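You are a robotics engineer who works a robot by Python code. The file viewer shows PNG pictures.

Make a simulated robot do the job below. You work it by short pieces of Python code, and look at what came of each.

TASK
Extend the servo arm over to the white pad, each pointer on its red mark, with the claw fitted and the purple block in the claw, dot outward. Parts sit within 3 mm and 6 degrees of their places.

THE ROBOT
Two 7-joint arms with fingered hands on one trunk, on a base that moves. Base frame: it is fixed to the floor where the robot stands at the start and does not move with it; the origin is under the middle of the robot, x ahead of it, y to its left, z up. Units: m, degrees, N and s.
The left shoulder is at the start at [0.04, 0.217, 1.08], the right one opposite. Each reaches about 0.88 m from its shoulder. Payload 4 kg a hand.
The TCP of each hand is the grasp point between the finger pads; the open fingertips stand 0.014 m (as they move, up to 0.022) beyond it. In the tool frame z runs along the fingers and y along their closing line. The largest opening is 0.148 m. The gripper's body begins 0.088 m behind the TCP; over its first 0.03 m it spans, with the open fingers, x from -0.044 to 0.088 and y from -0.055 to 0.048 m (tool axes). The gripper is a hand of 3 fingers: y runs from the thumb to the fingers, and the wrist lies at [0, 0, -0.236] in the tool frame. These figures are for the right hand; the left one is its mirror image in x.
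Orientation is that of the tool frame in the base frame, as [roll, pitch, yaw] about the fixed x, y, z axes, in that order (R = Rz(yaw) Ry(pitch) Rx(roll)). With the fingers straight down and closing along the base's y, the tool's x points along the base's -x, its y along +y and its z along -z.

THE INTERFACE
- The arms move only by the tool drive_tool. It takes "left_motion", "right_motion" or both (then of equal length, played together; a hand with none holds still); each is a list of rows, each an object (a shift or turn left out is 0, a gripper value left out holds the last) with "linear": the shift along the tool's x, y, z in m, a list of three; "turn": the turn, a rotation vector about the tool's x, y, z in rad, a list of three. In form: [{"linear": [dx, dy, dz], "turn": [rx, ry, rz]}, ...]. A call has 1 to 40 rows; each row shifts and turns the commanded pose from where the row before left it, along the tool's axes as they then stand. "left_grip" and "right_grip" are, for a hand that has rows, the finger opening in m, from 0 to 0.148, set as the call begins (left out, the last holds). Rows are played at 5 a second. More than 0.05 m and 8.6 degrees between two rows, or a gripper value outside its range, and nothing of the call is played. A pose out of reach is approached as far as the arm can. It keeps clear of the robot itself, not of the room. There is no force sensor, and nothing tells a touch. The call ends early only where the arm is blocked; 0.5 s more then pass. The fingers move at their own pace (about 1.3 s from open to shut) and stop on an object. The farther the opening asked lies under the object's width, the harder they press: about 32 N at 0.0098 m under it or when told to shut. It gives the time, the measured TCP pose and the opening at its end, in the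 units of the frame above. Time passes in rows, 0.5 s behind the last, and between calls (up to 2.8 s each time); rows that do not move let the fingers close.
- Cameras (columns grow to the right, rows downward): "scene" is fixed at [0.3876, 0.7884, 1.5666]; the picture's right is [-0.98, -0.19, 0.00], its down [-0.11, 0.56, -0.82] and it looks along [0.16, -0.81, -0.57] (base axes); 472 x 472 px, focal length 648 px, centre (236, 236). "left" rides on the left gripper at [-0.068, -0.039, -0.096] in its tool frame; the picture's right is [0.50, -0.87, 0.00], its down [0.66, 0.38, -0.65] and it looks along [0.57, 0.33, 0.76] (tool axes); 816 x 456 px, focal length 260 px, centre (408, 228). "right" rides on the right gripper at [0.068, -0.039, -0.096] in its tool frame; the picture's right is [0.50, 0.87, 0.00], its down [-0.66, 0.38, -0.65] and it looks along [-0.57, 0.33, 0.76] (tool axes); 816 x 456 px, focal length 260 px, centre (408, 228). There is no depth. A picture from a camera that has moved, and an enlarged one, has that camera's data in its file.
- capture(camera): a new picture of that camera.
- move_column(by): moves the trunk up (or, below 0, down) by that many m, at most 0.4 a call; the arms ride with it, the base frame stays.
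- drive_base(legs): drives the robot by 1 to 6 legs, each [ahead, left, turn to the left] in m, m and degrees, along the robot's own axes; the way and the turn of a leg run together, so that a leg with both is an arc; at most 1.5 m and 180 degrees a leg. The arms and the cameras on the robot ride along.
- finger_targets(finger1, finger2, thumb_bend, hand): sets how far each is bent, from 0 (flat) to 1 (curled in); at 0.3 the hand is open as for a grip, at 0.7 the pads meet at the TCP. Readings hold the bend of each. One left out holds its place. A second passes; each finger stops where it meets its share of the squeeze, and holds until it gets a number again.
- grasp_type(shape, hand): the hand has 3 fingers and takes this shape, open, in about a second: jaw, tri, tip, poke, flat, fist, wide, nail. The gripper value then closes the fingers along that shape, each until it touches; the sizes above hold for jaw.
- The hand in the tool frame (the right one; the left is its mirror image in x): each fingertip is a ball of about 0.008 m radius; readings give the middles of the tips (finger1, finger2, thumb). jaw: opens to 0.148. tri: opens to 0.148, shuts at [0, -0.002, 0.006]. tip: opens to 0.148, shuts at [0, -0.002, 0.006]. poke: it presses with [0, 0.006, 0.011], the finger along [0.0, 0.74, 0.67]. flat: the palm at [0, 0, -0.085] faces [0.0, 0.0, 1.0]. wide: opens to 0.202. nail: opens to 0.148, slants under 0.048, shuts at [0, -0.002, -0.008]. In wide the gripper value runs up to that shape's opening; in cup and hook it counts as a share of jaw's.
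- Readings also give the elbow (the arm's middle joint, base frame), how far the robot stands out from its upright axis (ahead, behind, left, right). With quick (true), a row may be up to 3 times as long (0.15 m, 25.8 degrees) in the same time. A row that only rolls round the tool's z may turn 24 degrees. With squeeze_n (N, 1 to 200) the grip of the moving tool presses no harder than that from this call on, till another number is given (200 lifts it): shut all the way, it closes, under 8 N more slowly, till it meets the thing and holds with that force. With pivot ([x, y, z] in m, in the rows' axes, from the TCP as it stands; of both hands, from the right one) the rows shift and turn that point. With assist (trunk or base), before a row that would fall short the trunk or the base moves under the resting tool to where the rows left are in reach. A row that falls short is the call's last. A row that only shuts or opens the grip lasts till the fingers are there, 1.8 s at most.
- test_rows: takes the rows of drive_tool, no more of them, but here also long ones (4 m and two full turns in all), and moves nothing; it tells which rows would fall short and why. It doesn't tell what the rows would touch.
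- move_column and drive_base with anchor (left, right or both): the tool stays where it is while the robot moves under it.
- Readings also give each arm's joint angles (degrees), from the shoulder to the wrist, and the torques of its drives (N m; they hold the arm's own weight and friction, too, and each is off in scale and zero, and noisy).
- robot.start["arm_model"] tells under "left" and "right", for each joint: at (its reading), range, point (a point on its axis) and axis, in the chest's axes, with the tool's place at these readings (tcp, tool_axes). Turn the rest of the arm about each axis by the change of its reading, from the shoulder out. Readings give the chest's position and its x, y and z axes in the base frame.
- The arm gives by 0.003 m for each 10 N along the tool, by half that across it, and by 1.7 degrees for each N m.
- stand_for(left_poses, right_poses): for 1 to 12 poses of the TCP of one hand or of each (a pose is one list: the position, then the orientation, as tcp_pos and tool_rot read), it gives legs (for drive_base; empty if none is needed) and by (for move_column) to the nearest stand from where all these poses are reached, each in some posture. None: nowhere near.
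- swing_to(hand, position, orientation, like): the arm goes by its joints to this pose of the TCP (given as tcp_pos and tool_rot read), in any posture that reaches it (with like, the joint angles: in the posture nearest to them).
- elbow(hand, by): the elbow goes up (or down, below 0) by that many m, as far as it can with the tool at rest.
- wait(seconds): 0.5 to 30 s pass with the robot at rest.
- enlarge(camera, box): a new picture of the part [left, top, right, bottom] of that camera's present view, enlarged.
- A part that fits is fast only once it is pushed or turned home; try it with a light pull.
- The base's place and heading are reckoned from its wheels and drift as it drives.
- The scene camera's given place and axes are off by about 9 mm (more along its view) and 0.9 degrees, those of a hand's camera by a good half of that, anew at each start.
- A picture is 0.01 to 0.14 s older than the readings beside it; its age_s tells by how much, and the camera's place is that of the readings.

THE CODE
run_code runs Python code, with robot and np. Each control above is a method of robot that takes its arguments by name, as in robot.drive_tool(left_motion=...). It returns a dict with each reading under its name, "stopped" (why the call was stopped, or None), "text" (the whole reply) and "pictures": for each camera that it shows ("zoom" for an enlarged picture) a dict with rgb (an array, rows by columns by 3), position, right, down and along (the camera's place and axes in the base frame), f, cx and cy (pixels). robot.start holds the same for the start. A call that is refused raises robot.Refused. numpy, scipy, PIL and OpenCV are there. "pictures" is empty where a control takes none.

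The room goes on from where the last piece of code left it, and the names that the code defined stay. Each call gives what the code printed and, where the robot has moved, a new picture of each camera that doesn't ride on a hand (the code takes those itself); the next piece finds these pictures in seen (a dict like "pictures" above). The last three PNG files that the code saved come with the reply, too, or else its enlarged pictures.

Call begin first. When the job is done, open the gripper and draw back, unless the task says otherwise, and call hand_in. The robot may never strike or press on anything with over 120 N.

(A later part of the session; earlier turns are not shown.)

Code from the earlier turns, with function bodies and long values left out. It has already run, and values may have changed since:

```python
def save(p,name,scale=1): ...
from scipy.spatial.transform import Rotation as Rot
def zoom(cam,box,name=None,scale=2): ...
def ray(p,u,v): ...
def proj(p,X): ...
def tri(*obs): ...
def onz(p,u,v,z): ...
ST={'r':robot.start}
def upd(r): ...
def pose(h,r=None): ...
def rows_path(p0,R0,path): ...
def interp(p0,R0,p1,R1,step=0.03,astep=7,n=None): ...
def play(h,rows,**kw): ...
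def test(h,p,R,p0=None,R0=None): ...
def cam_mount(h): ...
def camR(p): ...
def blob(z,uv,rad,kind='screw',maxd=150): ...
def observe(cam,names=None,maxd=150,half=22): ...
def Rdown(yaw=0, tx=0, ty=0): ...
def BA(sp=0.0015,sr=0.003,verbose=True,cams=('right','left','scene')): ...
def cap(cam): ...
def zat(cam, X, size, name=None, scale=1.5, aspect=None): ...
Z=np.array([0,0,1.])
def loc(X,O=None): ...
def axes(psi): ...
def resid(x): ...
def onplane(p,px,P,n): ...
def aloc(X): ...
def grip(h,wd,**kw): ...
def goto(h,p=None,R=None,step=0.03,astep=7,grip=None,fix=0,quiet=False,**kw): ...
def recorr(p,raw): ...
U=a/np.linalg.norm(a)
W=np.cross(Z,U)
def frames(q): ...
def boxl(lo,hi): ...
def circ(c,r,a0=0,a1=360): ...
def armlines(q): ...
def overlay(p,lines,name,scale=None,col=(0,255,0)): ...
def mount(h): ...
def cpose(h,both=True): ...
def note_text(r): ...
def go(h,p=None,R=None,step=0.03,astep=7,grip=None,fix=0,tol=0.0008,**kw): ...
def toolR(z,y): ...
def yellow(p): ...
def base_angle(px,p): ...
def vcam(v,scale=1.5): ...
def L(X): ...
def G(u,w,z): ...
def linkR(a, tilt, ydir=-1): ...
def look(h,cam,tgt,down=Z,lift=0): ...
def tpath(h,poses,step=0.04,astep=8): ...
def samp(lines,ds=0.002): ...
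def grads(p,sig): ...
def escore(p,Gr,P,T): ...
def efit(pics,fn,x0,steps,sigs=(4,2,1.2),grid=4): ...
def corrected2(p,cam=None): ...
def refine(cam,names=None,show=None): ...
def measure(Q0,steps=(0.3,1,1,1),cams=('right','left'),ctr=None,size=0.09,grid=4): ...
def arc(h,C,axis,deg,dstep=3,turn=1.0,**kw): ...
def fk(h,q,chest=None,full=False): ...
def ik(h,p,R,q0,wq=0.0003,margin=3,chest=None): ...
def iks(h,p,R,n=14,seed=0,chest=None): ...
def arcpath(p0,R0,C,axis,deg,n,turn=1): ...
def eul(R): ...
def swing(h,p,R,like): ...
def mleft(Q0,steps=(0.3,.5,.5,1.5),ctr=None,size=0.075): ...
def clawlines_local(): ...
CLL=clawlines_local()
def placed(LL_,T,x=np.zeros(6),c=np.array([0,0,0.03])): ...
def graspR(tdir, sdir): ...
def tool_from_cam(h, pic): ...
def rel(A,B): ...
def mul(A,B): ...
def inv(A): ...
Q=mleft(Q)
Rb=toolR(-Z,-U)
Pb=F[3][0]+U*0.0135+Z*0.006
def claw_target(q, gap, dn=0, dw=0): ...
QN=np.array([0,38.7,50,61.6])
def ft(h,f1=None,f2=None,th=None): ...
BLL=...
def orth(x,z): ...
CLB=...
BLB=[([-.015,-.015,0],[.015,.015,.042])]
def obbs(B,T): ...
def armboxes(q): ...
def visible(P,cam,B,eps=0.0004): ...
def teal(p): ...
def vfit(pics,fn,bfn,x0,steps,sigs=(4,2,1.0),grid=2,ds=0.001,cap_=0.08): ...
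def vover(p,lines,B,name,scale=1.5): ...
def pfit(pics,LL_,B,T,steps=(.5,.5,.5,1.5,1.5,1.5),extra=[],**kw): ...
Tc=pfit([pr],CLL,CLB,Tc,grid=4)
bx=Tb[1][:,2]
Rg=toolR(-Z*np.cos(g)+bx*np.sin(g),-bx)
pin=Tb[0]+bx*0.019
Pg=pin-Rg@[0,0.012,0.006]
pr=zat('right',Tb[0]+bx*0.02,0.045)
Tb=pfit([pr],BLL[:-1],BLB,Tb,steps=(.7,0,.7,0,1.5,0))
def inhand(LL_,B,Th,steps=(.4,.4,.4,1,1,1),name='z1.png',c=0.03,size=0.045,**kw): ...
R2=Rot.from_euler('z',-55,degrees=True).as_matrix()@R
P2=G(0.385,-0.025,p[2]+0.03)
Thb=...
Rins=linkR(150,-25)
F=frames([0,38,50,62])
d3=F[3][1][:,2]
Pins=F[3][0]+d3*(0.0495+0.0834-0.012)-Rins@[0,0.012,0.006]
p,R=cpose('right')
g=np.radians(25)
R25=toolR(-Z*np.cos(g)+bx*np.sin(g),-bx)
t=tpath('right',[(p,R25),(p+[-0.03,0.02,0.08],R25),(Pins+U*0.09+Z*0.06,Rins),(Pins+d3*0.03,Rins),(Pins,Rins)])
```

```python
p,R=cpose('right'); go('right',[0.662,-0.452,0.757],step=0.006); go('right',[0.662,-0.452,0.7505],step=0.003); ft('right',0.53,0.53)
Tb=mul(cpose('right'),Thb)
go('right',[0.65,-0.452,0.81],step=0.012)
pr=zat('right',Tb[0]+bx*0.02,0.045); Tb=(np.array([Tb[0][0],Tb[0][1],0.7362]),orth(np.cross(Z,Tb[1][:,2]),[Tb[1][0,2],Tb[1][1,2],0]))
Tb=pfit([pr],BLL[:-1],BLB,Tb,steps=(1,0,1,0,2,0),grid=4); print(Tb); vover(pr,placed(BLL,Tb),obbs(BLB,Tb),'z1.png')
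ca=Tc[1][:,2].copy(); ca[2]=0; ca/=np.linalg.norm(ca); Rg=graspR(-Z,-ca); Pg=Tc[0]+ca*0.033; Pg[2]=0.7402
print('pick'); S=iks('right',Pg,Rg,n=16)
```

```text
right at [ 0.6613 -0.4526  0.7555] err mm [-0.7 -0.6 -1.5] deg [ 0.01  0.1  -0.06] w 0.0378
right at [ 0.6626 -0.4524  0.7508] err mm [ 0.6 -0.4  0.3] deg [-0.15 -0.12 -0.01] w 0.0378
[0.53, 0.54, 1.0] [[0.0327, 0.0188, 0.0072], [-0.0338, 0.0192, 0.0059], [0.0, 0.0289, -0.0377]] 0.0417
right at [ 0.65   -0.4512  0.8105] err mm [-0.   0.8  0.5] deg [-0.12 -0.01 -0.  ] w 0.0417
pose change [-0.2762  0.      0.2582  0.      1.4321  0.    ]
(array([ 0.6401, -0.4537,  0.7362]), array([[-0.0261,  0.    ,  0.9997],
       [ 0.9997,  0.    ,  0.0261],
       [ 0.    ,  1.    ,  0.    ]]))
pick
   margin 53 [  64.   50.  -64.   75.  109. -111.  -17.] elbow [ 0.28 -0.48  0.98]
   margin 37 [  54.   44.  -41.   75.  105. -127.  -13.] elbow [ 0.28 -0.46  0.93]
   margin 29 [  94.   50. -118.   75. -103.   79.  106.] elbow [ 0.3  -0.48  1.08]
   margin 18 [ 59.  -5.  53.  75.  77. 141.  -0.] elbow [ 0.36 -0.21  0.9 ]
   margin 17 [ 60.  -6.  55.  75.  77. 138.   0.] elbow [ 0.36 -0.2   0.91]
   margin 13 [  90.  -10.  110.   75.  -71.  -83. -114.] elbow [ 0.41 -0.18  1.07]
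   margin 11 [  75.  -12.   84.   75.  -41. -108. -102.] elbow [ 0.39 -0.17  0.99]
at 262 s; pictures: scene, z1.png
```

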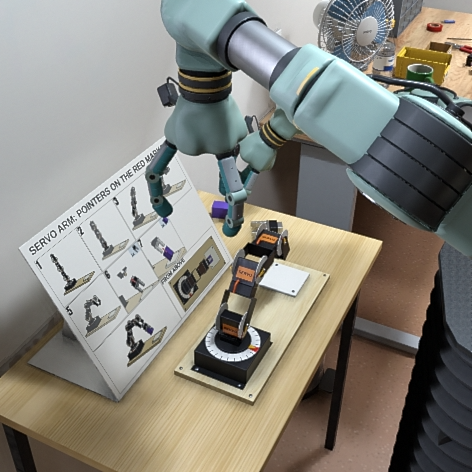

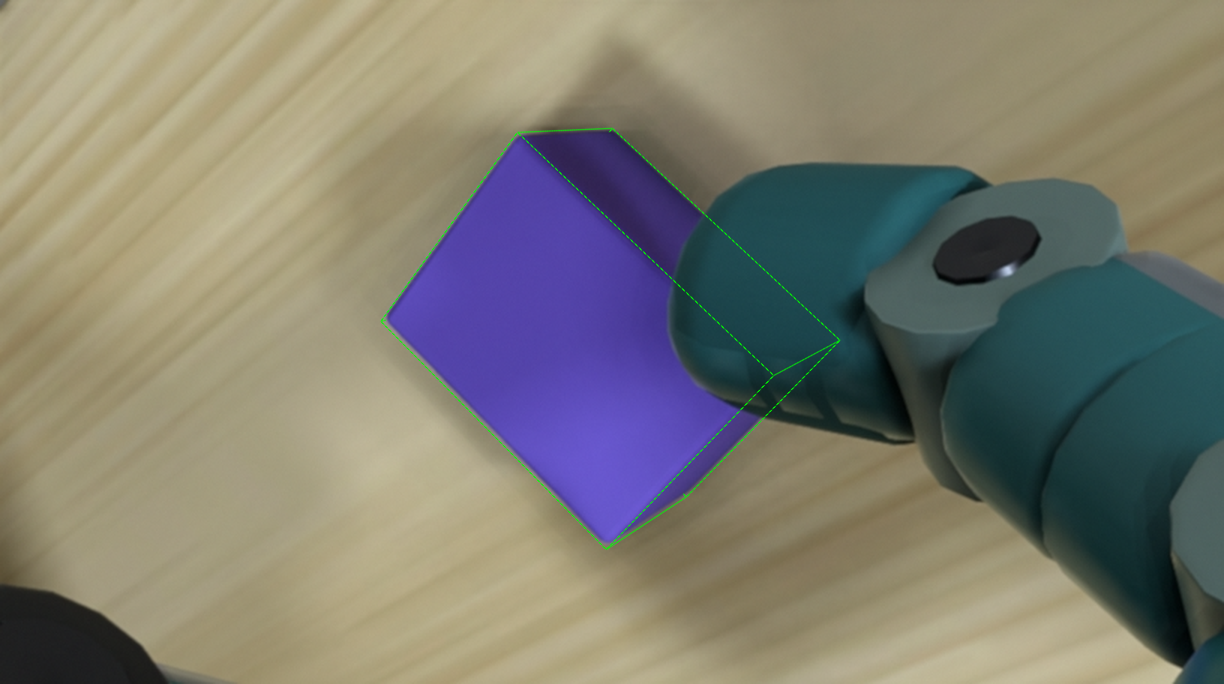

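```python
go('right',[0.52,-0.47,0.93],Rdown(60,0,-20)); go('right',[0.42,-0.50,1.0],Rdown(20,0,-20))
print(ST['r']['right_joint angles'])
Psw=np.array([0.46,-0.48,0.98]); Rsw=Rdown(-15,0,-25); q,e=ik('right',Psw,Rsw,np.array([70,55,-64,100,109,-111,-17.])); print(q,e)
try: swing('right',Psw,Rsw,q)
except robot.Refused as ex: print('refused',ex)
Thn=(np.array([0.0286,-0.0165,0.006]),np.array([[0.5,0,-0.866],[0.866,0,0.5],[0,-1.,0]]))
Tt=mul(claw_target(QN,0.016),inv(Thn)); print(L(Tt[0]))
t=tpath('right',[(Pg+Z*0.05,Rg),(Pg,Rg),(Pg+Z*0.06,Rg),(Tt[0]+U*0.12+Z*0.04,Tt[1]),(Tt[0]+U*0.03-Z*0.005,Tt[1]),Tt],step=0.045,astep=8.4)
```

```text
right at [ 0.5209 -0.4731  0.9311] err mm [ 0.9 -3.1  1.1] deg [0.18 0.   0.25] w 0.0418
right at [ 0.4204 -0.4971  0.9996] err mm [ 0.4  2.9 -0.4] deg [-0.23 -0.12 -0.17] w 0.0418
[85.3, 84.0, -56.2, 108.8, -132.7, 123.5, 51.1]
[  78.816    81.3491  -54.9788  108.5358  120.7466 -110.6153  -13.5911] 6.341101937143229e-07
[0.4608, -0.481, 0.9809] [82.3, 81.5, -57.6, 109.2, 121.7, -111.5, -12.3] [0.12, -0.5746, 1.0846] []
[ 0.1992 -0.006   0.8093]
35 every row is in reach
right fingertips at the last pose, as now bent (base frame): [[0.486, -0.216, 0.843], [0.486, -0.217, 0.775], [0.441, -0.215, 0.809]]
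at 273 s; pictures: scene
```

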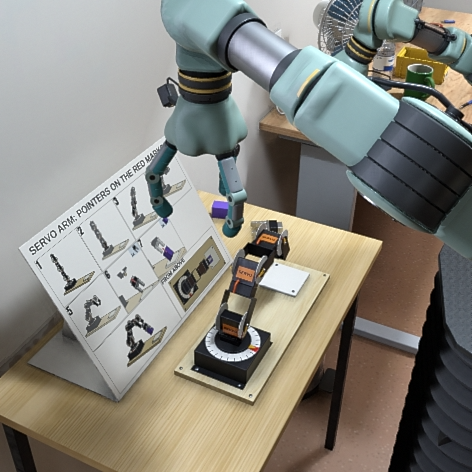

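```python
upd(robot.grasp_type(shape='jaw',hand='right')); grip('right',0.05)
go('right',Pg+Z*0.10,Rg); print(ST['r']['right_joint angles'])
def goslow(h,P,R,n=4,**kw):
    p0,R0=cpose(h)
    for p1,R1 in interp(p0,R0,np.array(P),R,n=n):
        r=go(h,p1,R1,**kw); print('   ',r[h+'_joint angles'],'elbow',r[h+'_elbow'],L(r[h+'_elbow']).round(2))
        if r['stopped']: break
goslow('right',Tt[0]+U*0.12+Z*0.05,Tt[1])
goslow('right',Tt[0]+d3*0.0-W*0.03,Tt[1],n=3)
```

```text
right at [ 0.5457 -0.4022  0.8405] err mm [-1.   3.   0.3] deg [0.17 0.13 0.33] w 0.0495
[78.7, 53.0, -70.4, 80.0, 123.9, -122.8, -6.7]
right at [ 0.523  -0.3807  0.8451] err mm [ 0.2 -0.6 -0.1] deg [ 0.07 -0.01 -0.24] w 0.0495
    [63.1, 69.1, -58.0, 91.6, 126.1, -86.1, 0.8] elbow [0.1851, -0.5474, 1.0198] [ 0.61 -0.21  1.02]
right at [ 0.5019 -0.3597  0.8498] err mm [ 1.8 -1.7 -0.2] deg [-0.3  -0.23 -0.14] w 0.0495
    [38.6, 85.3, -55.7, 111.7, 121.2, -22.8, 0.6] elbow [0.0857, -0.5805, 1.0439] [ 0.67 -0.29  1.04]
right at [ 0.4763 -0.335   0.8539] err mm [-1.   0.9 -0.7] deg [0.44 0.07 0.08] w 0.0495
    [30.7, 84.0, -70.9, 130.8, 116.8, 46.1, -11.8] elbow [0.0846, -0.5781, 1.0263] [ 0.67 -0.3   1.03]
right at [ 0.4548 -0.3136  0.8603] err mm [0.3 0.2 1. ] deg [-0.46  0.03  0.26] w 0.0495
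    [20.3, 58.6, -64.9, 140.9, 96.4, 107.1, -35.1] elbow [0.1278, -0.5137, 0.8814] [ 0.6  -0.27  0.88]
right at [ 0.4547 -0.2725  0.8446] err mm [-0.5 -0.   1.3] deg [ 0.35  0.13 -0.47] w 0.0495
    [18.5, 49.0, -64.6, 138.8, 91.3, 109.8, -42.7] elbow [0.133, -0.4723, 0.835] [ 0.55 -0.28  0.84]
right at [ 0.4569 -0.2317  0.8254] err mm [ 1.3 -0.5 -0.9] deg [-0.24  0.03  0.06] w 0.0495
    [17.4, 41.1, -65.6, 134.6, 87.4, 109.2, -45.9] elbow [0.1414, -0.4346, 0.8006] [ 0.52 -0.28  0.8 ]
right at [ 0.456  -0.1913  0.8084] err mm [-0.1 -1.2 -0.9] deg [ 0.25 -0.36  0.08] w 0.0495
    [16.1, 33.2, -66.6, 129.6, 83.1, 108.8, -47.3] elbow [0.1424, -0.3931, 0.7726] [ 0.48 -0.29  0.77]
at 291 s; pictures: scene
```

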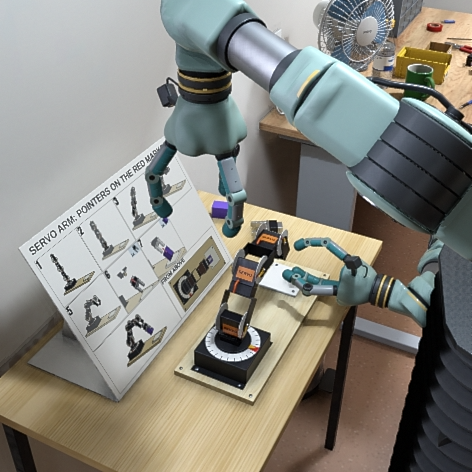

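```python
def afit(pics,Q0,steps=(.2,.4,.5,1),**kw):
    q=vfit(pics,armlines,armboxes,Q0,steps,**kw); print('Q',q); return q
go('left',G(0.02,-0.01,1.08),Rb); go('left',Pb+Z*0.07,Rb,fix=1)
refine('right'); refine('left'); refine('scene')
pr=cap('right'); overlay(pr,armlines(Q),'r.png',1.5)
pr=zat('right',G(0.15,0,0.87),0.06); pl=zat('left',G(0.12,0,0.88),0.06); ps=zat('scene',G(0.08,0,0.87),0.08)
afit([pr],Q); afit([pl],Q); afit([ps],Q); Q=afit([pr,pl,ps],Q)
vover(pr,armlines(Q),armboxes(Q),'z1.png'); vover(pl,armlines(Q),armboxes(Q),'z2.png');
```

```text
left at [ 0.525  -0.0247  1.0782] err mm [-1.9 -1.3 -1.8] deg [0.2  0.11 0.01] w 0.085
left at [ 0.5007 -0.1638  0.966 ] err mm [0.8 1.3 0.5] deg [ 0.12  0.14 -0.1 ] w 0.085
right refine n 4 [ 1.  -1.8  1.4] [ 0.04 -0.04  0.12] res mm 0.15
left refine n 3 [ 0.3 -0.6  0.3] [-0.02 -0.07  0.07] res mm 0.02
scene refine n 5 [-0.1  0.  -0.1] [-0.   -0.01 -0.  ] res mm 0.03
Q [ 0.1953 37.8826 54.8966 60.5709]
Q [ 0.2573 38.8277 50.9846 64.8102]
Q [ 0.091  39.8201 52.3082 61.4297]
Q [-0.0982 38.4921 53.7229 61.9444]
at 295 s; pictures: scene, r.png, z1.png, z2.png
```

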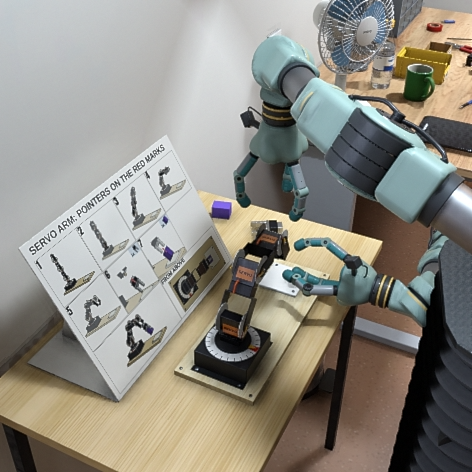

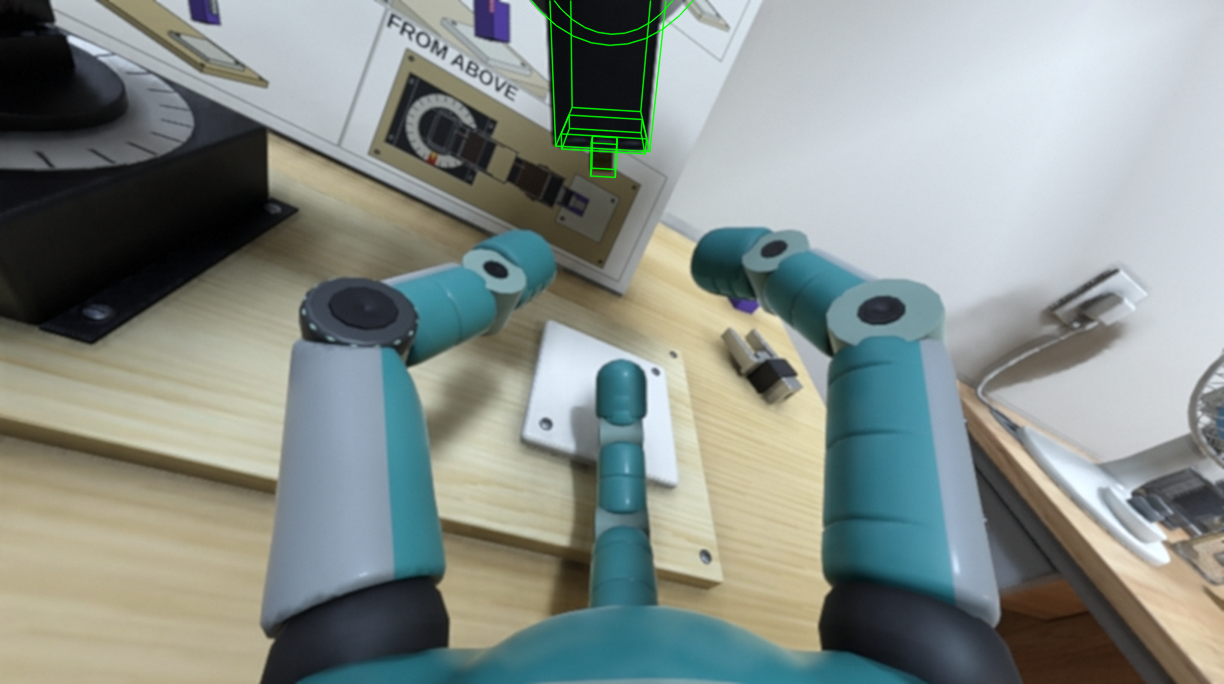

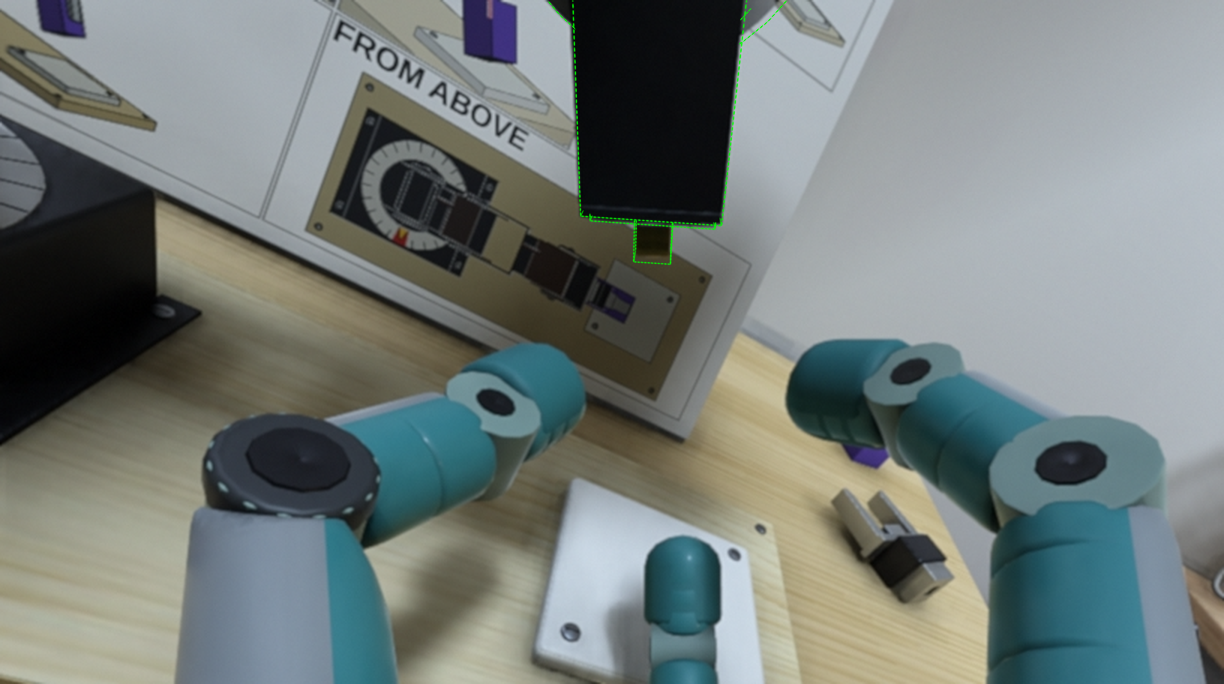

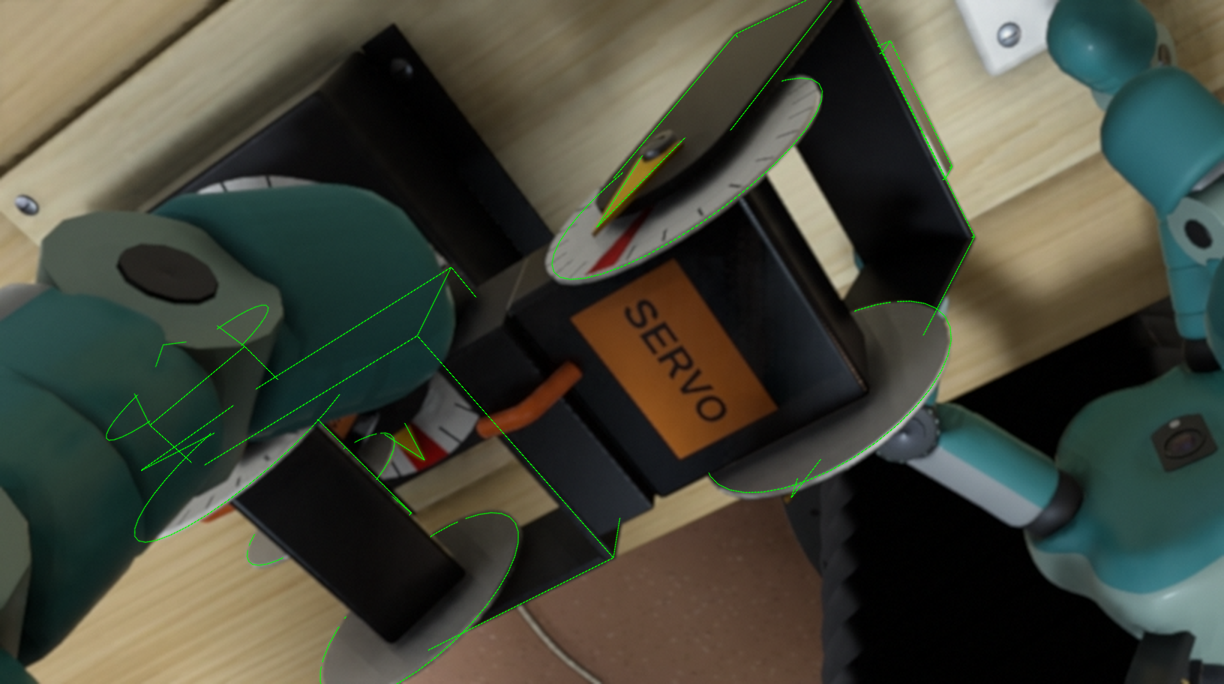

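```python
Q=np.array([0,38.7,53.3,61.8]); F=frames(Q); Pb=F[3][0]+U*0.0165+Z*0.005
go('left',Pb+Z*0.02,Rb,step=0.015,fix=1,squeeze_n=18); go('left',Pb,Rb,step=0.008,fix=2)
ft('left',0.52,0.52,0.55); ft('left',0.58,0.58)
def m3(Q0,cams=('right','left','scene'),steps=(.2,.3,.5,1)):
    pics=[]
    for c in cams:
        if c!='scene': refine(c)
        pics.append({'right':lambda:zat('right',G(0.17,0,0.86),0.045),'left':lambda:zat('left',G(0.12,0,0.88),0.07),'scene':lambda:zat('scene',G(0.07,0,0.86),0.07)}[c]())
    q=afit(pics,Q0,steps)
    for p,nm in zip(pics,('z1.png','z2.png','z3.png')): vover(p,armlines(q),armboxes(q),nm)
    return q
Q=m3(Q)
```

```text
left at [ 0.4999 -0.1684  0.9143] err mm [ 0.8 -0.4 -0.4] deg [-0.13  0.12  0.05] w 0.085
left at [ 0.5008 -0.1683  0.8956] err mm [ 1.7 -0.4  0.9] deg [ 0.03 -0.24  0.04] w 0.085
[0.52, 0.52, 0.55] [[-0.0364, 0.0213, 0.0059], [0.0363, 0.0209, 0.0063], [-0.0011, -0.0366, 0.0065]] 0.0523
[0.56, 0.54, 0.55] [[-0.0298, 0.0161, 0.0075], [0.0323, 0.0165, 0.0076], [-0.0011, -0.0366, 0.0065]] 0.0449
right refine n 4 [ 0.9 -1.7  1.4] [ 0.04 -0.04  0.13] res mm 0.14
left refine n 4 [ 1.4 -1.  -0.2] [-0.07 -0.15  0.02] res mm 0.01
Traceback (most recent call last):
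  File "code79", line 9, in m3
    q=afit(pics,Q0,steps)
  File "code78", line 2, in afit
    q=vfit(pics,armlines,armboxes,Q0,steps,**kw); print('Q',q); return q
  File "code70", line 48, in vfit
    for i in idx: x=min([x+np.eye(len(x))[i]*steps[i]*k for k in range(-grid,grid+1)],key=f)
                    ~~~^^^^^^^^^^^^^^^^^^^^^^^^^^^^^^^^^^^^^^^^^^^^^^^^^^^^^^^^^^^^^^^^^^^^^
  File "code70", line 41, in f
    q=dict(p);q['scale']=1; a=proj(q,P[s_]); t=proj(q,P[s_]+D[s_]*0.01)-a; t/=np.linalg.norm(t,axis=1)[:,None]+1e-12; c=[a[:,1]-.5,a[:,0]-.5]; s=0
                                     ~^^^^
IndexError: boolean index did not match indexed array along axis 0; size of axis is 2452 but size of corresponding boolean axis is 2454
at 301 s; pictures: scene, 1005_zoom.png, 1007_zoom.png, 1009_zoom.png
```

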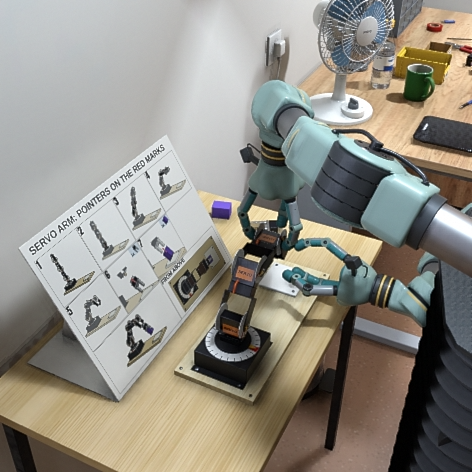

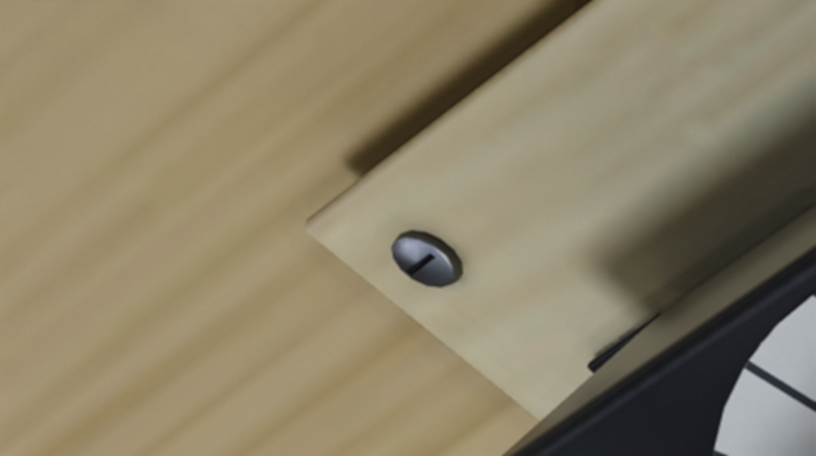

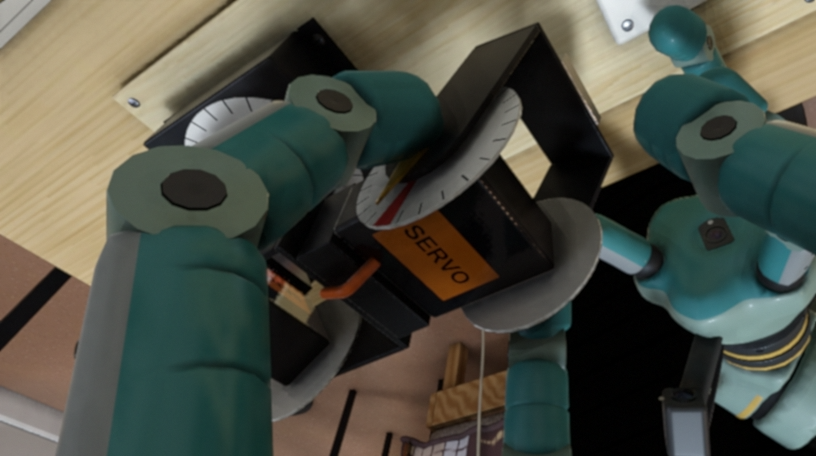

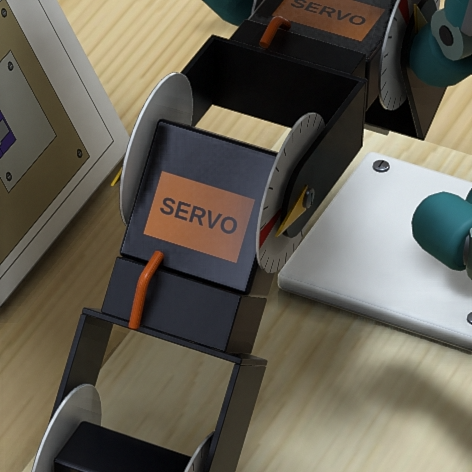

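```python
vfit.__defaults__=((4,2,1.0),2,0.0010373,0.08)
Q=m3(Q)
p,R=cpose('left'); go('left',p+Z*0.006,step=0.002); print(ST['r']['left_fingertips'])
Q=m3(Q+[0,0,-3,2],steps=(.2,.3,.7,1.5))
```

```text
right refine n 4 [ 0.9 -1.7  1.4] [ 0.04 -0.04  0.13] res mm 0.14
left refine n 4 [ 1.4 -1.  -0.2] [-0.07 -0.15  0.02] res mm 0.01
Q [ 0.6148 38.433  53.8284 61.8352]
left at [ 0.5003 -0.1675  0.8993] err mm [-0.9 -0.5 -2.4] deg [-0.17  0.03 -0.07] w 0.0455
[[-0.0291, 0.0167, 0.0071], [0.0333, 0.0167, 0.0072], [-0.0011, -0.0366, 0.0065]]
right refine n 4 [ 1.1 -1.7  1.4] [ 0.04 -0.04  0.13] res mm 0.14
left refine n 4 [1.  0.1 0.1] [ 0.03 -0.12 -0.07] res mm 0.01
Q [ 0.2327 38.2922 52.1397 61.6206]
at 303 s; pictures: scene, z1.png, z2.png, z3.png
```

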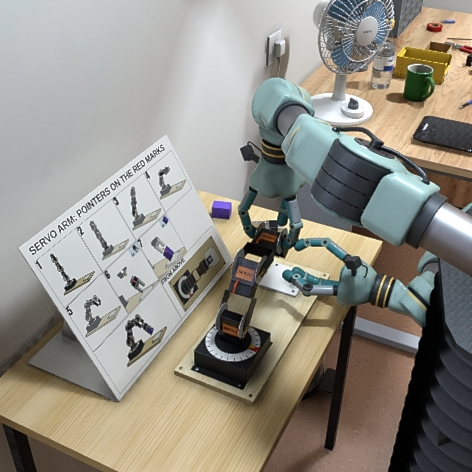

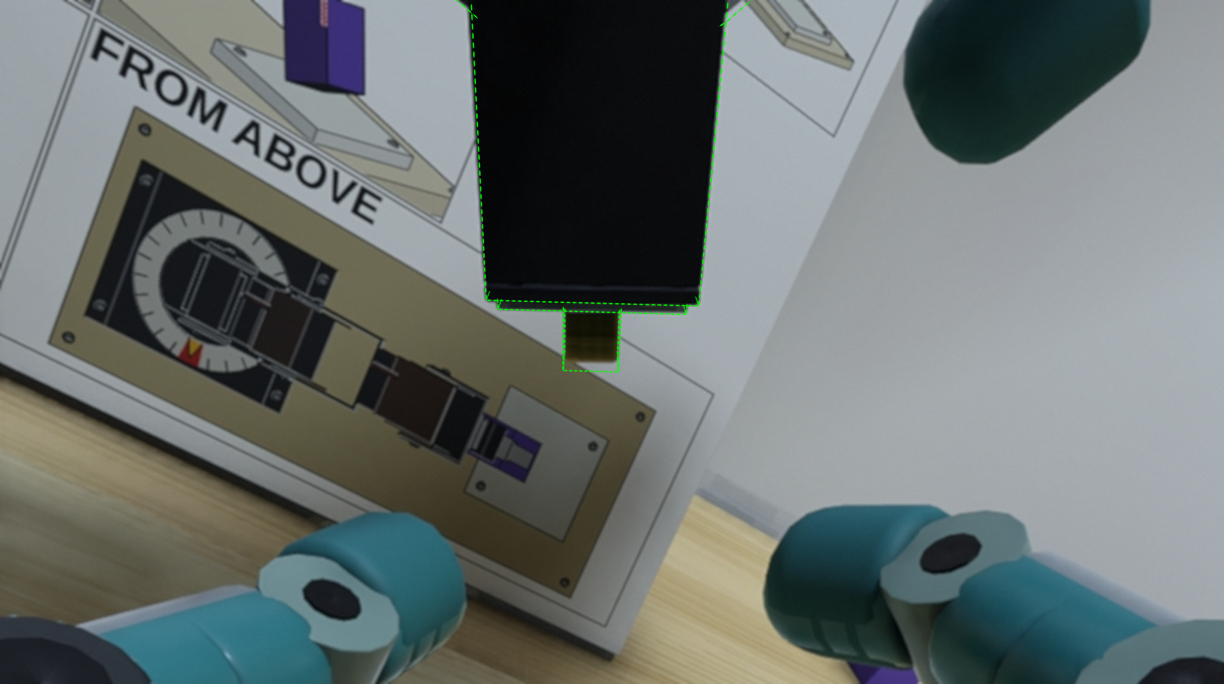

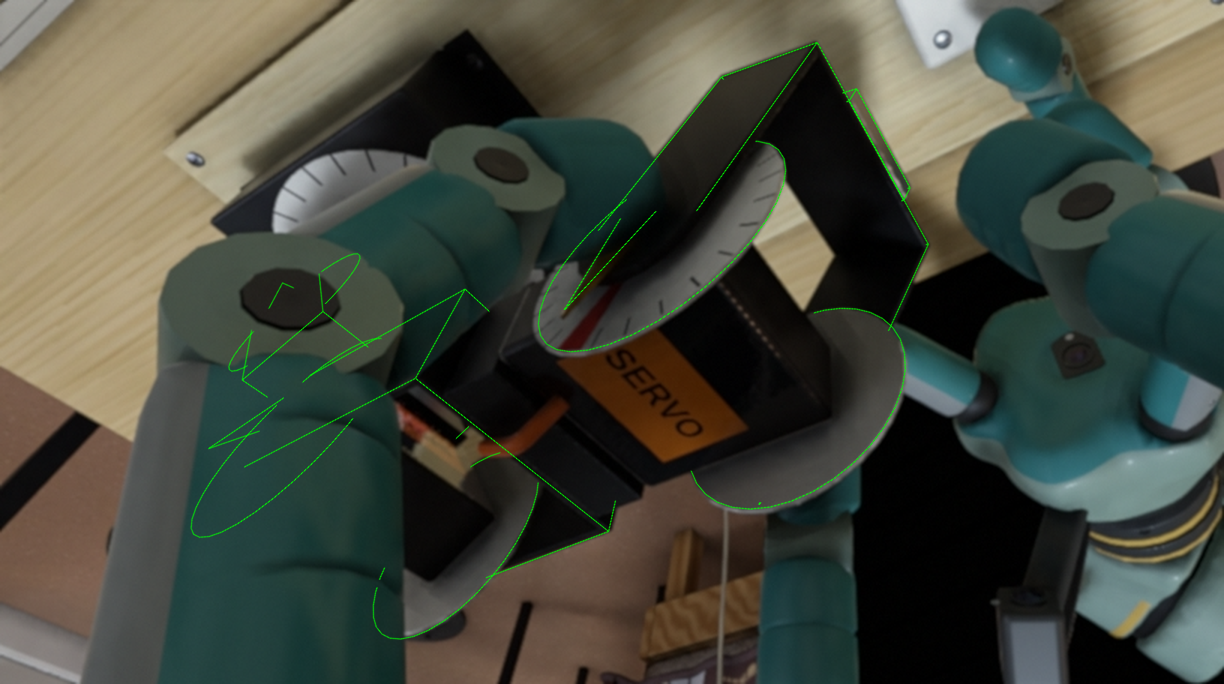

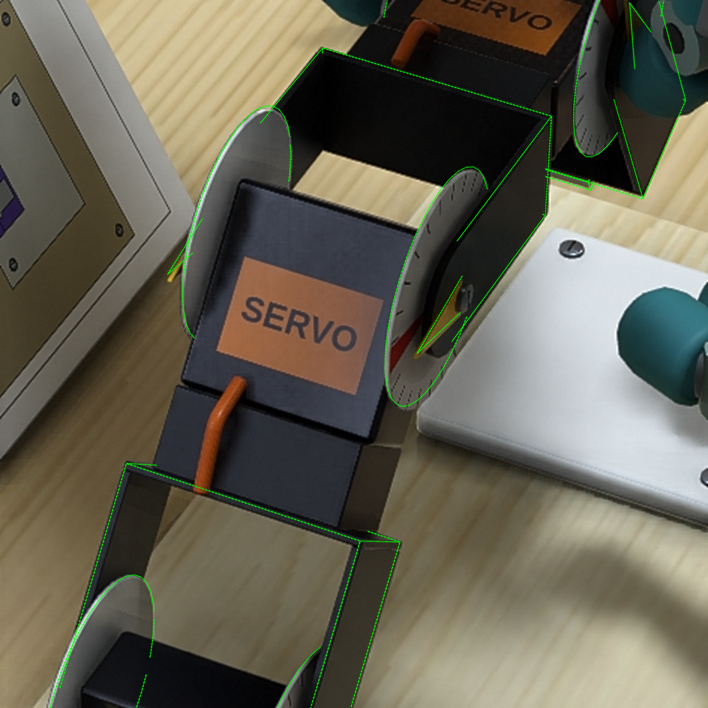

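```python
def shift(h,d,n=None,rv=None,**kw):
    # pure relative move in base axes (no re-aiming)
    p,R=pose(h); d=np.array(d,float); n=n or max(1,int(np.ceil(np.linalg.norm(d)/0.002)))
    return play(h,[{'linear':[float(a) for a in R.T@d/n]}]*n,**kw)
shift('left',Z*0.0035)
Q=m3(Q+[0,0,-2,0],steps=(.2,.3,.7,1))
```

```text
right refine n 4 [ 1.  -1.6  1.5] [ 0.04 -0.05  0.13] res mm 0.15
left refine n 4 [ 0.7 -0.  -0.9] [-0.05 -0.07  0.07] res mm 0.02
Q [ 0.246  37.8224 51.6806 61.5375]
at 303 s; pictures: scene, z1.png, z2.png, z3.png
```

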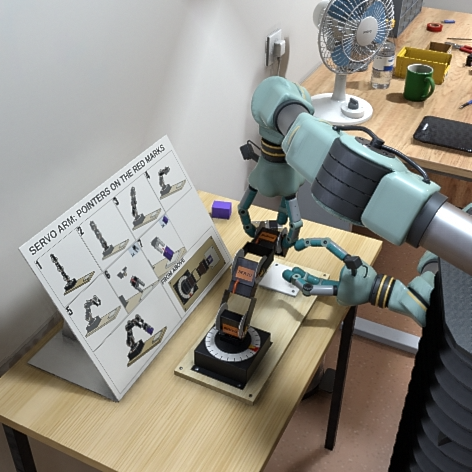

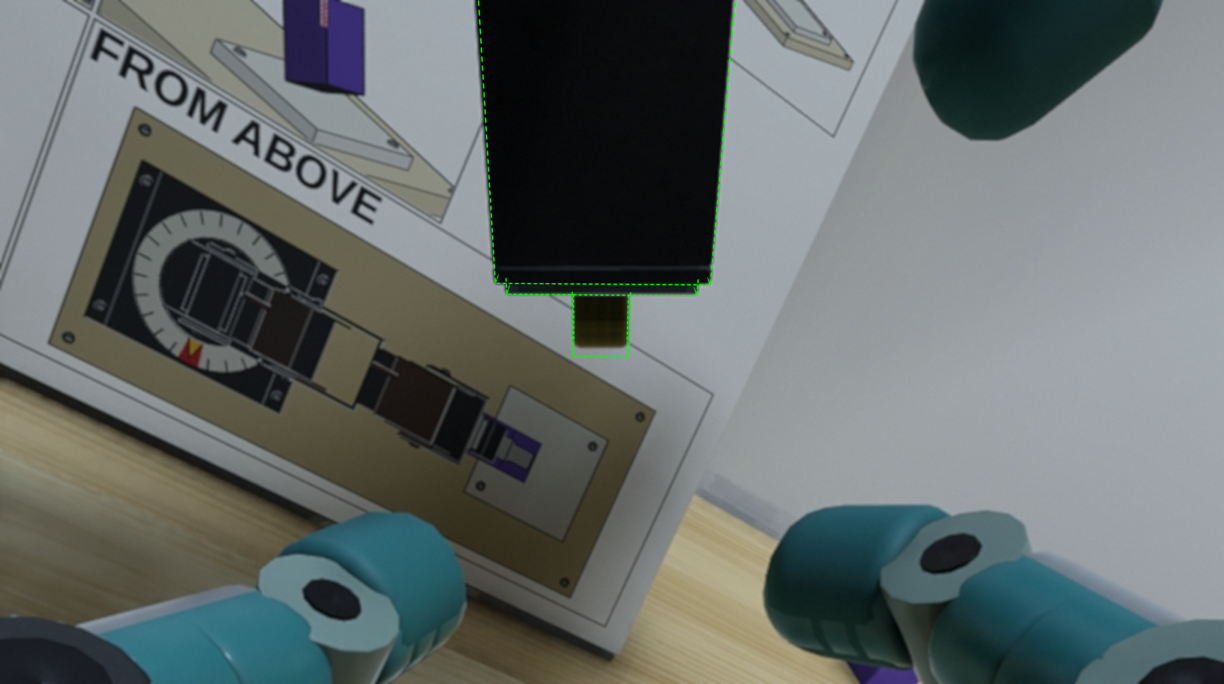

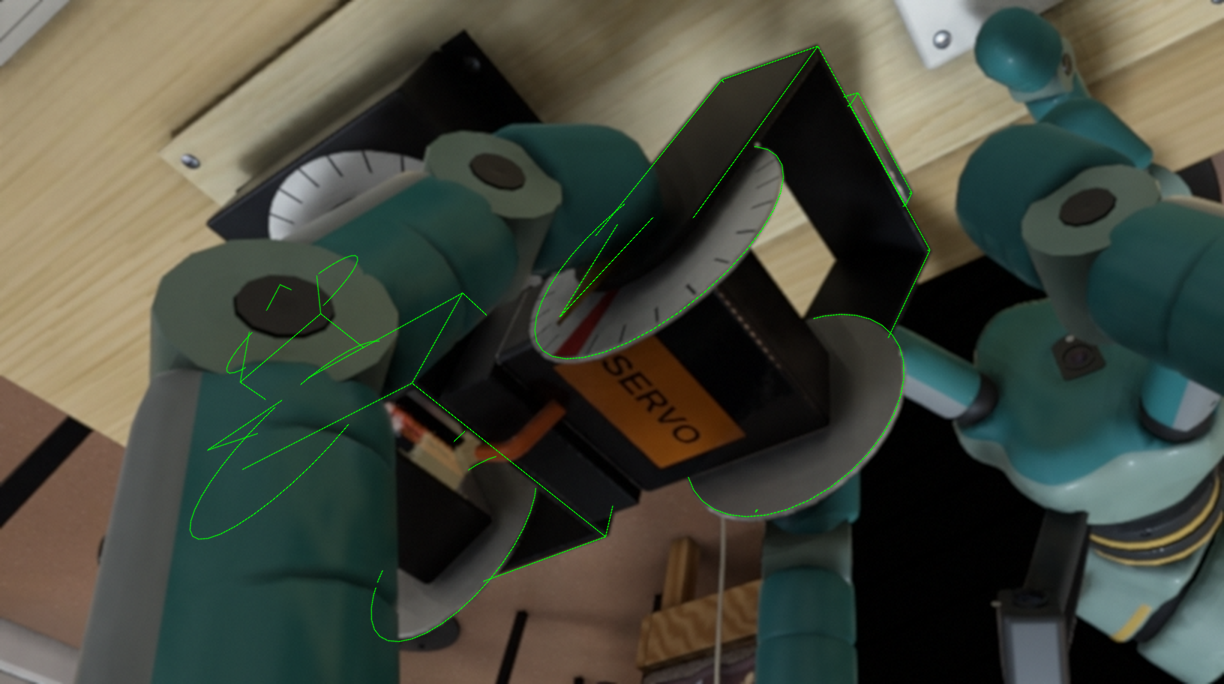

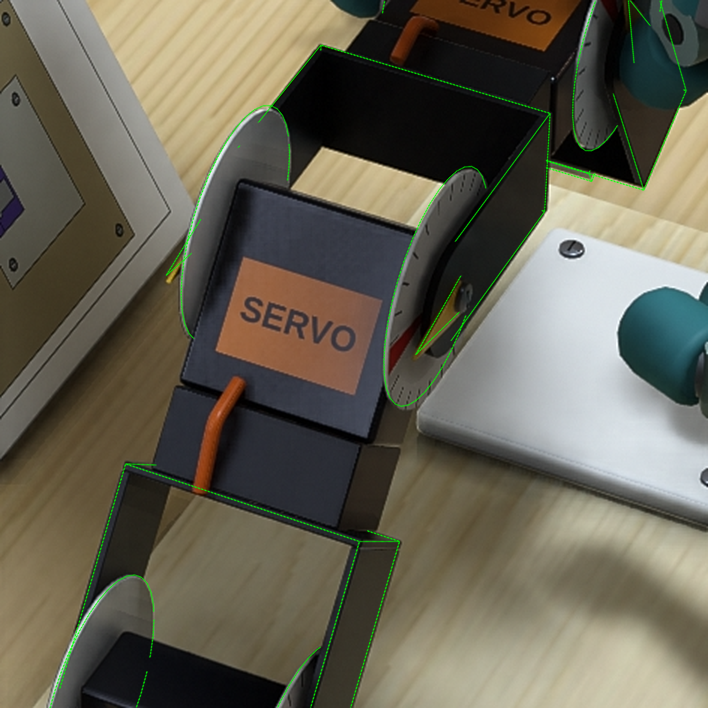

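```python
shift('left',-Z*0.002); ft('left',0.47,0.47,0.6)
p,R=cpose('left'); go('left',p+Z*0.05,step=0.015)
go('right',Tt[0]+U*0.12+Z*0.05-W*0.01,Tt[1]); goslow('right',Pg+Z*0.10,Rg)
go('right',Pg+Z*0.04,Rg,grip=0.06,fix=1)
refine('right'); pr=zat('right',Tc[0]+ca*0.035,0.045); Tc=(np.array([Tc[0][0],Tc[0][1],0.7342]),orth(np.cross(Z,ca),ca))
Tc=pfit([pr],CLL,CLB,Tc,steps=(.7,0,.7,1,1,0),grid=3); print(Tc); vover(pr,placed(CLL,Tc),obbs(CLB,Tc),'z1.png');
```

```text
[0.47, 0.47, 0.6] [[-0.0436, 0.0246, 0.006], [0.0438, 0.025, 0.0066], [-0.0002, -0.027, 0.0058]] 0.0534
left at [ 0.5004 -0.1671  0.9527] err mm [ 0.7 -0.5  0.3] deg [0.18 0.2  0.02] w 0.053
right at [ 0.4427 -0.3132  0.859 ] err mm [-2.1 -1.9 -0.4] deg [-0.17  0.22 -0.17] w 0.0495
right at [ 0.4687 -0.332   0.8565] err mm [0.  4.2 2.3] deg [ 0.03 -0.25  0.03] w 0.0497
    [30.1, 84.7, -71.1, 132.9, 117.0, 48.2, -14.4] elbow [0.0794, -0.5753, 1.0275] [ 0.67 -0.3   1.03]
right at [ 0.4958 -0.361   0.8509] err mm [ 1.1 -1.9  1.3] deg [-0.12  0.16  0.06] w 0.0497
    [44.5, 86.7, -62.4, 112.6, 122.1, -21.9, 0.0] elbow [0.0829, -0.5798, 1.0483] [ 0.67 -0.3   1.05]
right at [ 0.5205 -0.3811  0.8437] err mm [-0.2  1.  -1.2] deg [0.13 0.06 0.26] w 0.0497
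    [66.7, 70.1, -63.5, 92.6, 126.3, -83.5, 0.1] elbow [0.1854, -0.554, 1.0309] [ 0.62 -0.21  1.03]
right at [ 0.5467 -0.4065  0.8401] err mm [-0.  -1.4 -0.1] deg [-0.26 -0.38 -0.47] w 0.0497
    [80.9, 53.6, -74.0, 80.2, 123.5, -120.0, -7.3] elbow [0.2798, -0.4922, 1.0444] [ 0.54 -0.13  1.04]
right at [ 0.5479 -0.4053  0.7799] err mm [ 1.2 -0.2 -0.3] deg [-0.13 -0.14  0.11] w 0.0589
right refine n 2 [-0.1 -0.1 -0.3] [-0.07  0.03  0.12] res mm 0.02
pose change [ 0.6844  0.     -0.5016 -2.2217  0.1451  0.    ]
(array([ 0.5141, -0.4127,  0.733 ]), array([[-0.2454, -0.0376,  0.9687],
       [ 0.9694, -0.0095,  0.2452],
       [-0.    ,  0.9992,  0.0388]]))
at 319 s; pictures: scene, z1.png
```

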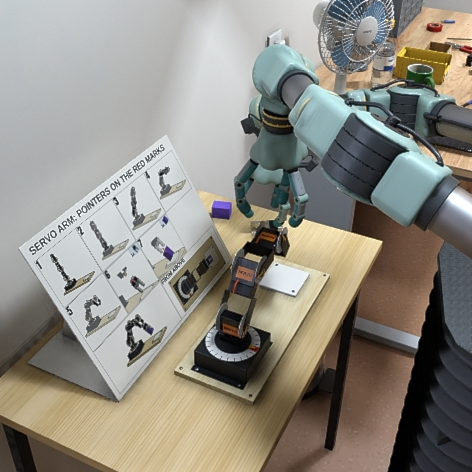

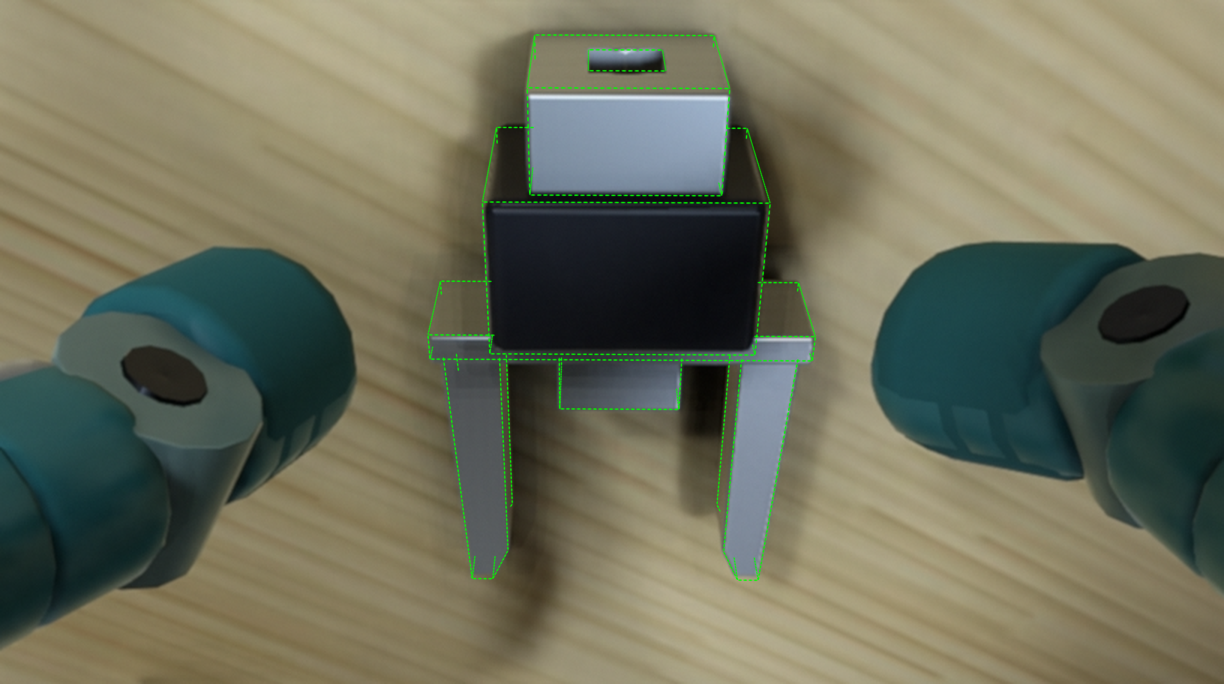

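```python
ca=Tc[1][:,2].copy(); ca[2]=0; ca/=np.linalg.norm(ca); Rg=graspR(-Z,-ca); Pg=Tc[0]+ca*0.032; Pg[2]=0.7405
go('right',Pg+Z*0.012,Rg,step=0.01,fix=1,squeeze_n=12); go('right',Pg,Rg,step=0.006,fix=2)
ft('right',0.58,0.62,0.58); ft('right',0.632,None,0.632)
pr=zat('right',Tc[0]+ca*0.035,0.04); Tc=pfit([pr],CLL,CLB,Tc,steps=(.5,.5,.5,1,1,1)); Th=rel(tool_from_cam('right',pr),Tc); print(Th); vover(pr,placed(CLL,Tc),obbs(CLB,Tc),'z1.png');
```

```text
right at [ 0.546  -0.405   0.7523] err mm [ 0.8 -0.1 -0.2] deg [-0.12 -0.09 -0.01] w 0.0589
right at [ 0.5444 -0.4059  0.7404] err mm [-0.7 -1.1 -0.1] deg [ 0.02 -0.08  0.01] w 0.0589
[0.57, 0.62, 0.57] [[0.0286, 0.0159, 0.0064], [-0.0203, 0.0119, 0.0061], [0.0001, -0.0313, 0.0064]] 0.041
[0.59, 0.62, 0.64] [[0.0233, 0.016, 0.0079], [-0.0204, 0.0109, 0.0057], [0.0001, -0.02, 0.0056]] 0.0279
pose change [ 2.2928  1.6637  1.4104  0.1932  1.3014 -0.8506]
(array([ 0.0269, -0.0126,  0.0061]), array([[ 0.5187,  0.038 , -0.8541],
       [ 0.8547, -0.003 ,  0.519 ],
       [ 0.0171, -0.9993, -0.034 ]]))
at 325 s; pictures: scene, z1.png
```

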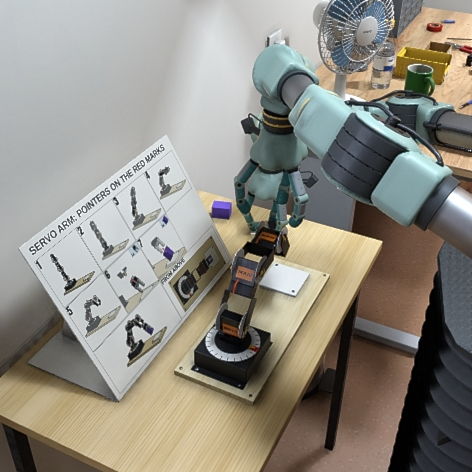

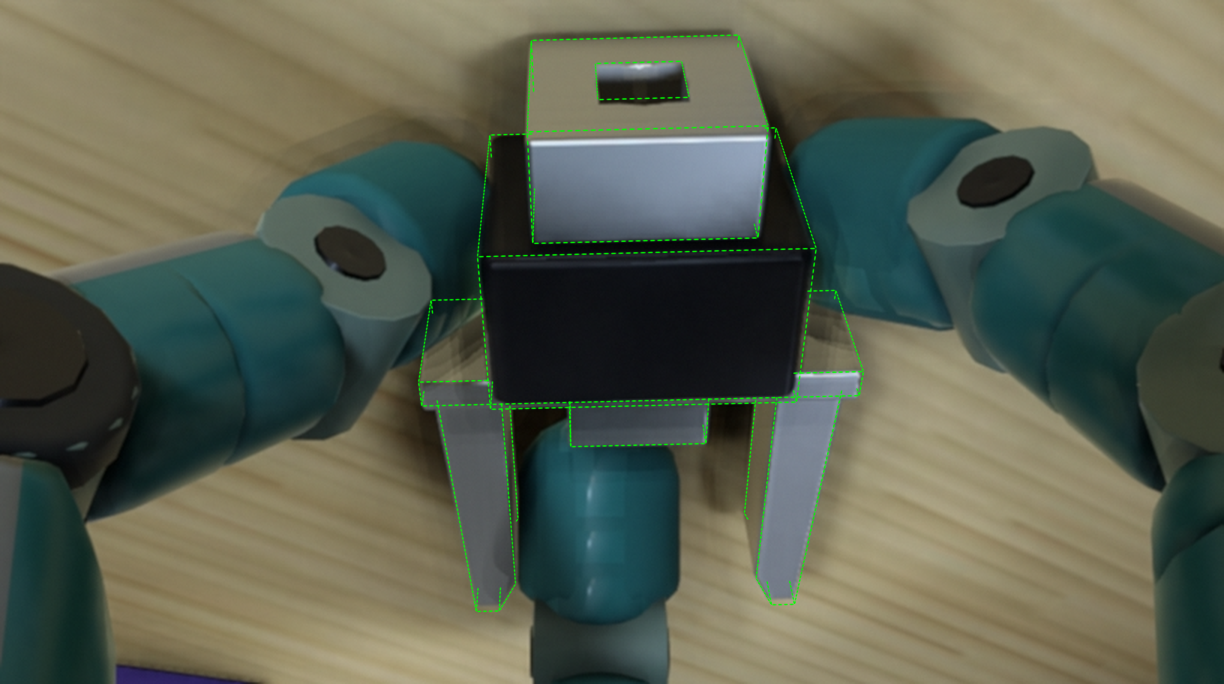

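```python
ft('right',None,None,0.612); ft('right',0.635,None,None); ft('right',None,0.648,None)
Th=inhand(CLL,CLB,Th,steps=(.7,.5,.5,1,1,1),c=0.035,size=0.04,grid=4); print(Th)
shift('right',Z*0.007); Th=inhand(CLL,CLB,Th,c=0.035,size=0.04,name='z2.png')
upd(robot.wait(seconds=15)); Th=inhand(CLL,CLB,Th,c=0.035,size=0.04,name='z3.png'); print(Th)
```

```text
[0.58, 0.62, 0.6] [[0.0233, 0.016, 0.0079], [-0.0204, 0.0109, 0.0057], [-0.0003, -0.0258, 0.0054]] 0.0337
[0.61, 0.62, 0.61] [[0.0193, 0.0123, 0.0068], [-0.0204, 0.0109, 0.0057], [0.0005, -0.0258, 0.0063]] 0.0281
[0.61, 0.64, 0.61] [[0.021, 0.0129, 0.0067], [-0.0172, 0.0091, 0.0049], [0.0005, -0.0258, 0.0063]] 0.0294
pose change [-2.2407 -1.9566 -1.2052  6.0792  2.9976  4.0305]
[[0.021, 0.0129, 0.0067], [-0.0172, 0.0091, 0.0049], [0.0005, -0.0258, 0.0063]]
(array([ 0.0257, -0.0165,  0.0049]), array([[ 0.5609, -0.0891, -0.8232],
       [ 0.8261, -0.0046,  0.5634],
       [-0.0542, -0.996 ,  0.071 ]]))
pose change [-0.4749  1.1838  1.3111 -3.6406 -4.4715 -4.1892]
[[0.0206, 0.0152, 0.0066], [-0.0172, 0.0091, 0.0058], [0.0003, -0.0235, 0.0061]]
pose change [ 0.0068  0.0116  0.0259 -0.0357 -0.0805  0.106 ]
[[0.0206, 0.0152, 0.0066], [-0.0172, 0.0091, 0.0058], [0.0003, -0.0235, 0.0061]]
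(array([ 0.0256, -0.0141,  0.0057]), array([[ 0.4968,  0.0029, -0.8679],
       [ 0.8675,  0.0217,  0.4966],
       [ 0.0203, -0.9999,  0.008 ]]))
at 344 s; pictures: scene, z1.png, z2.png, z3.png
```

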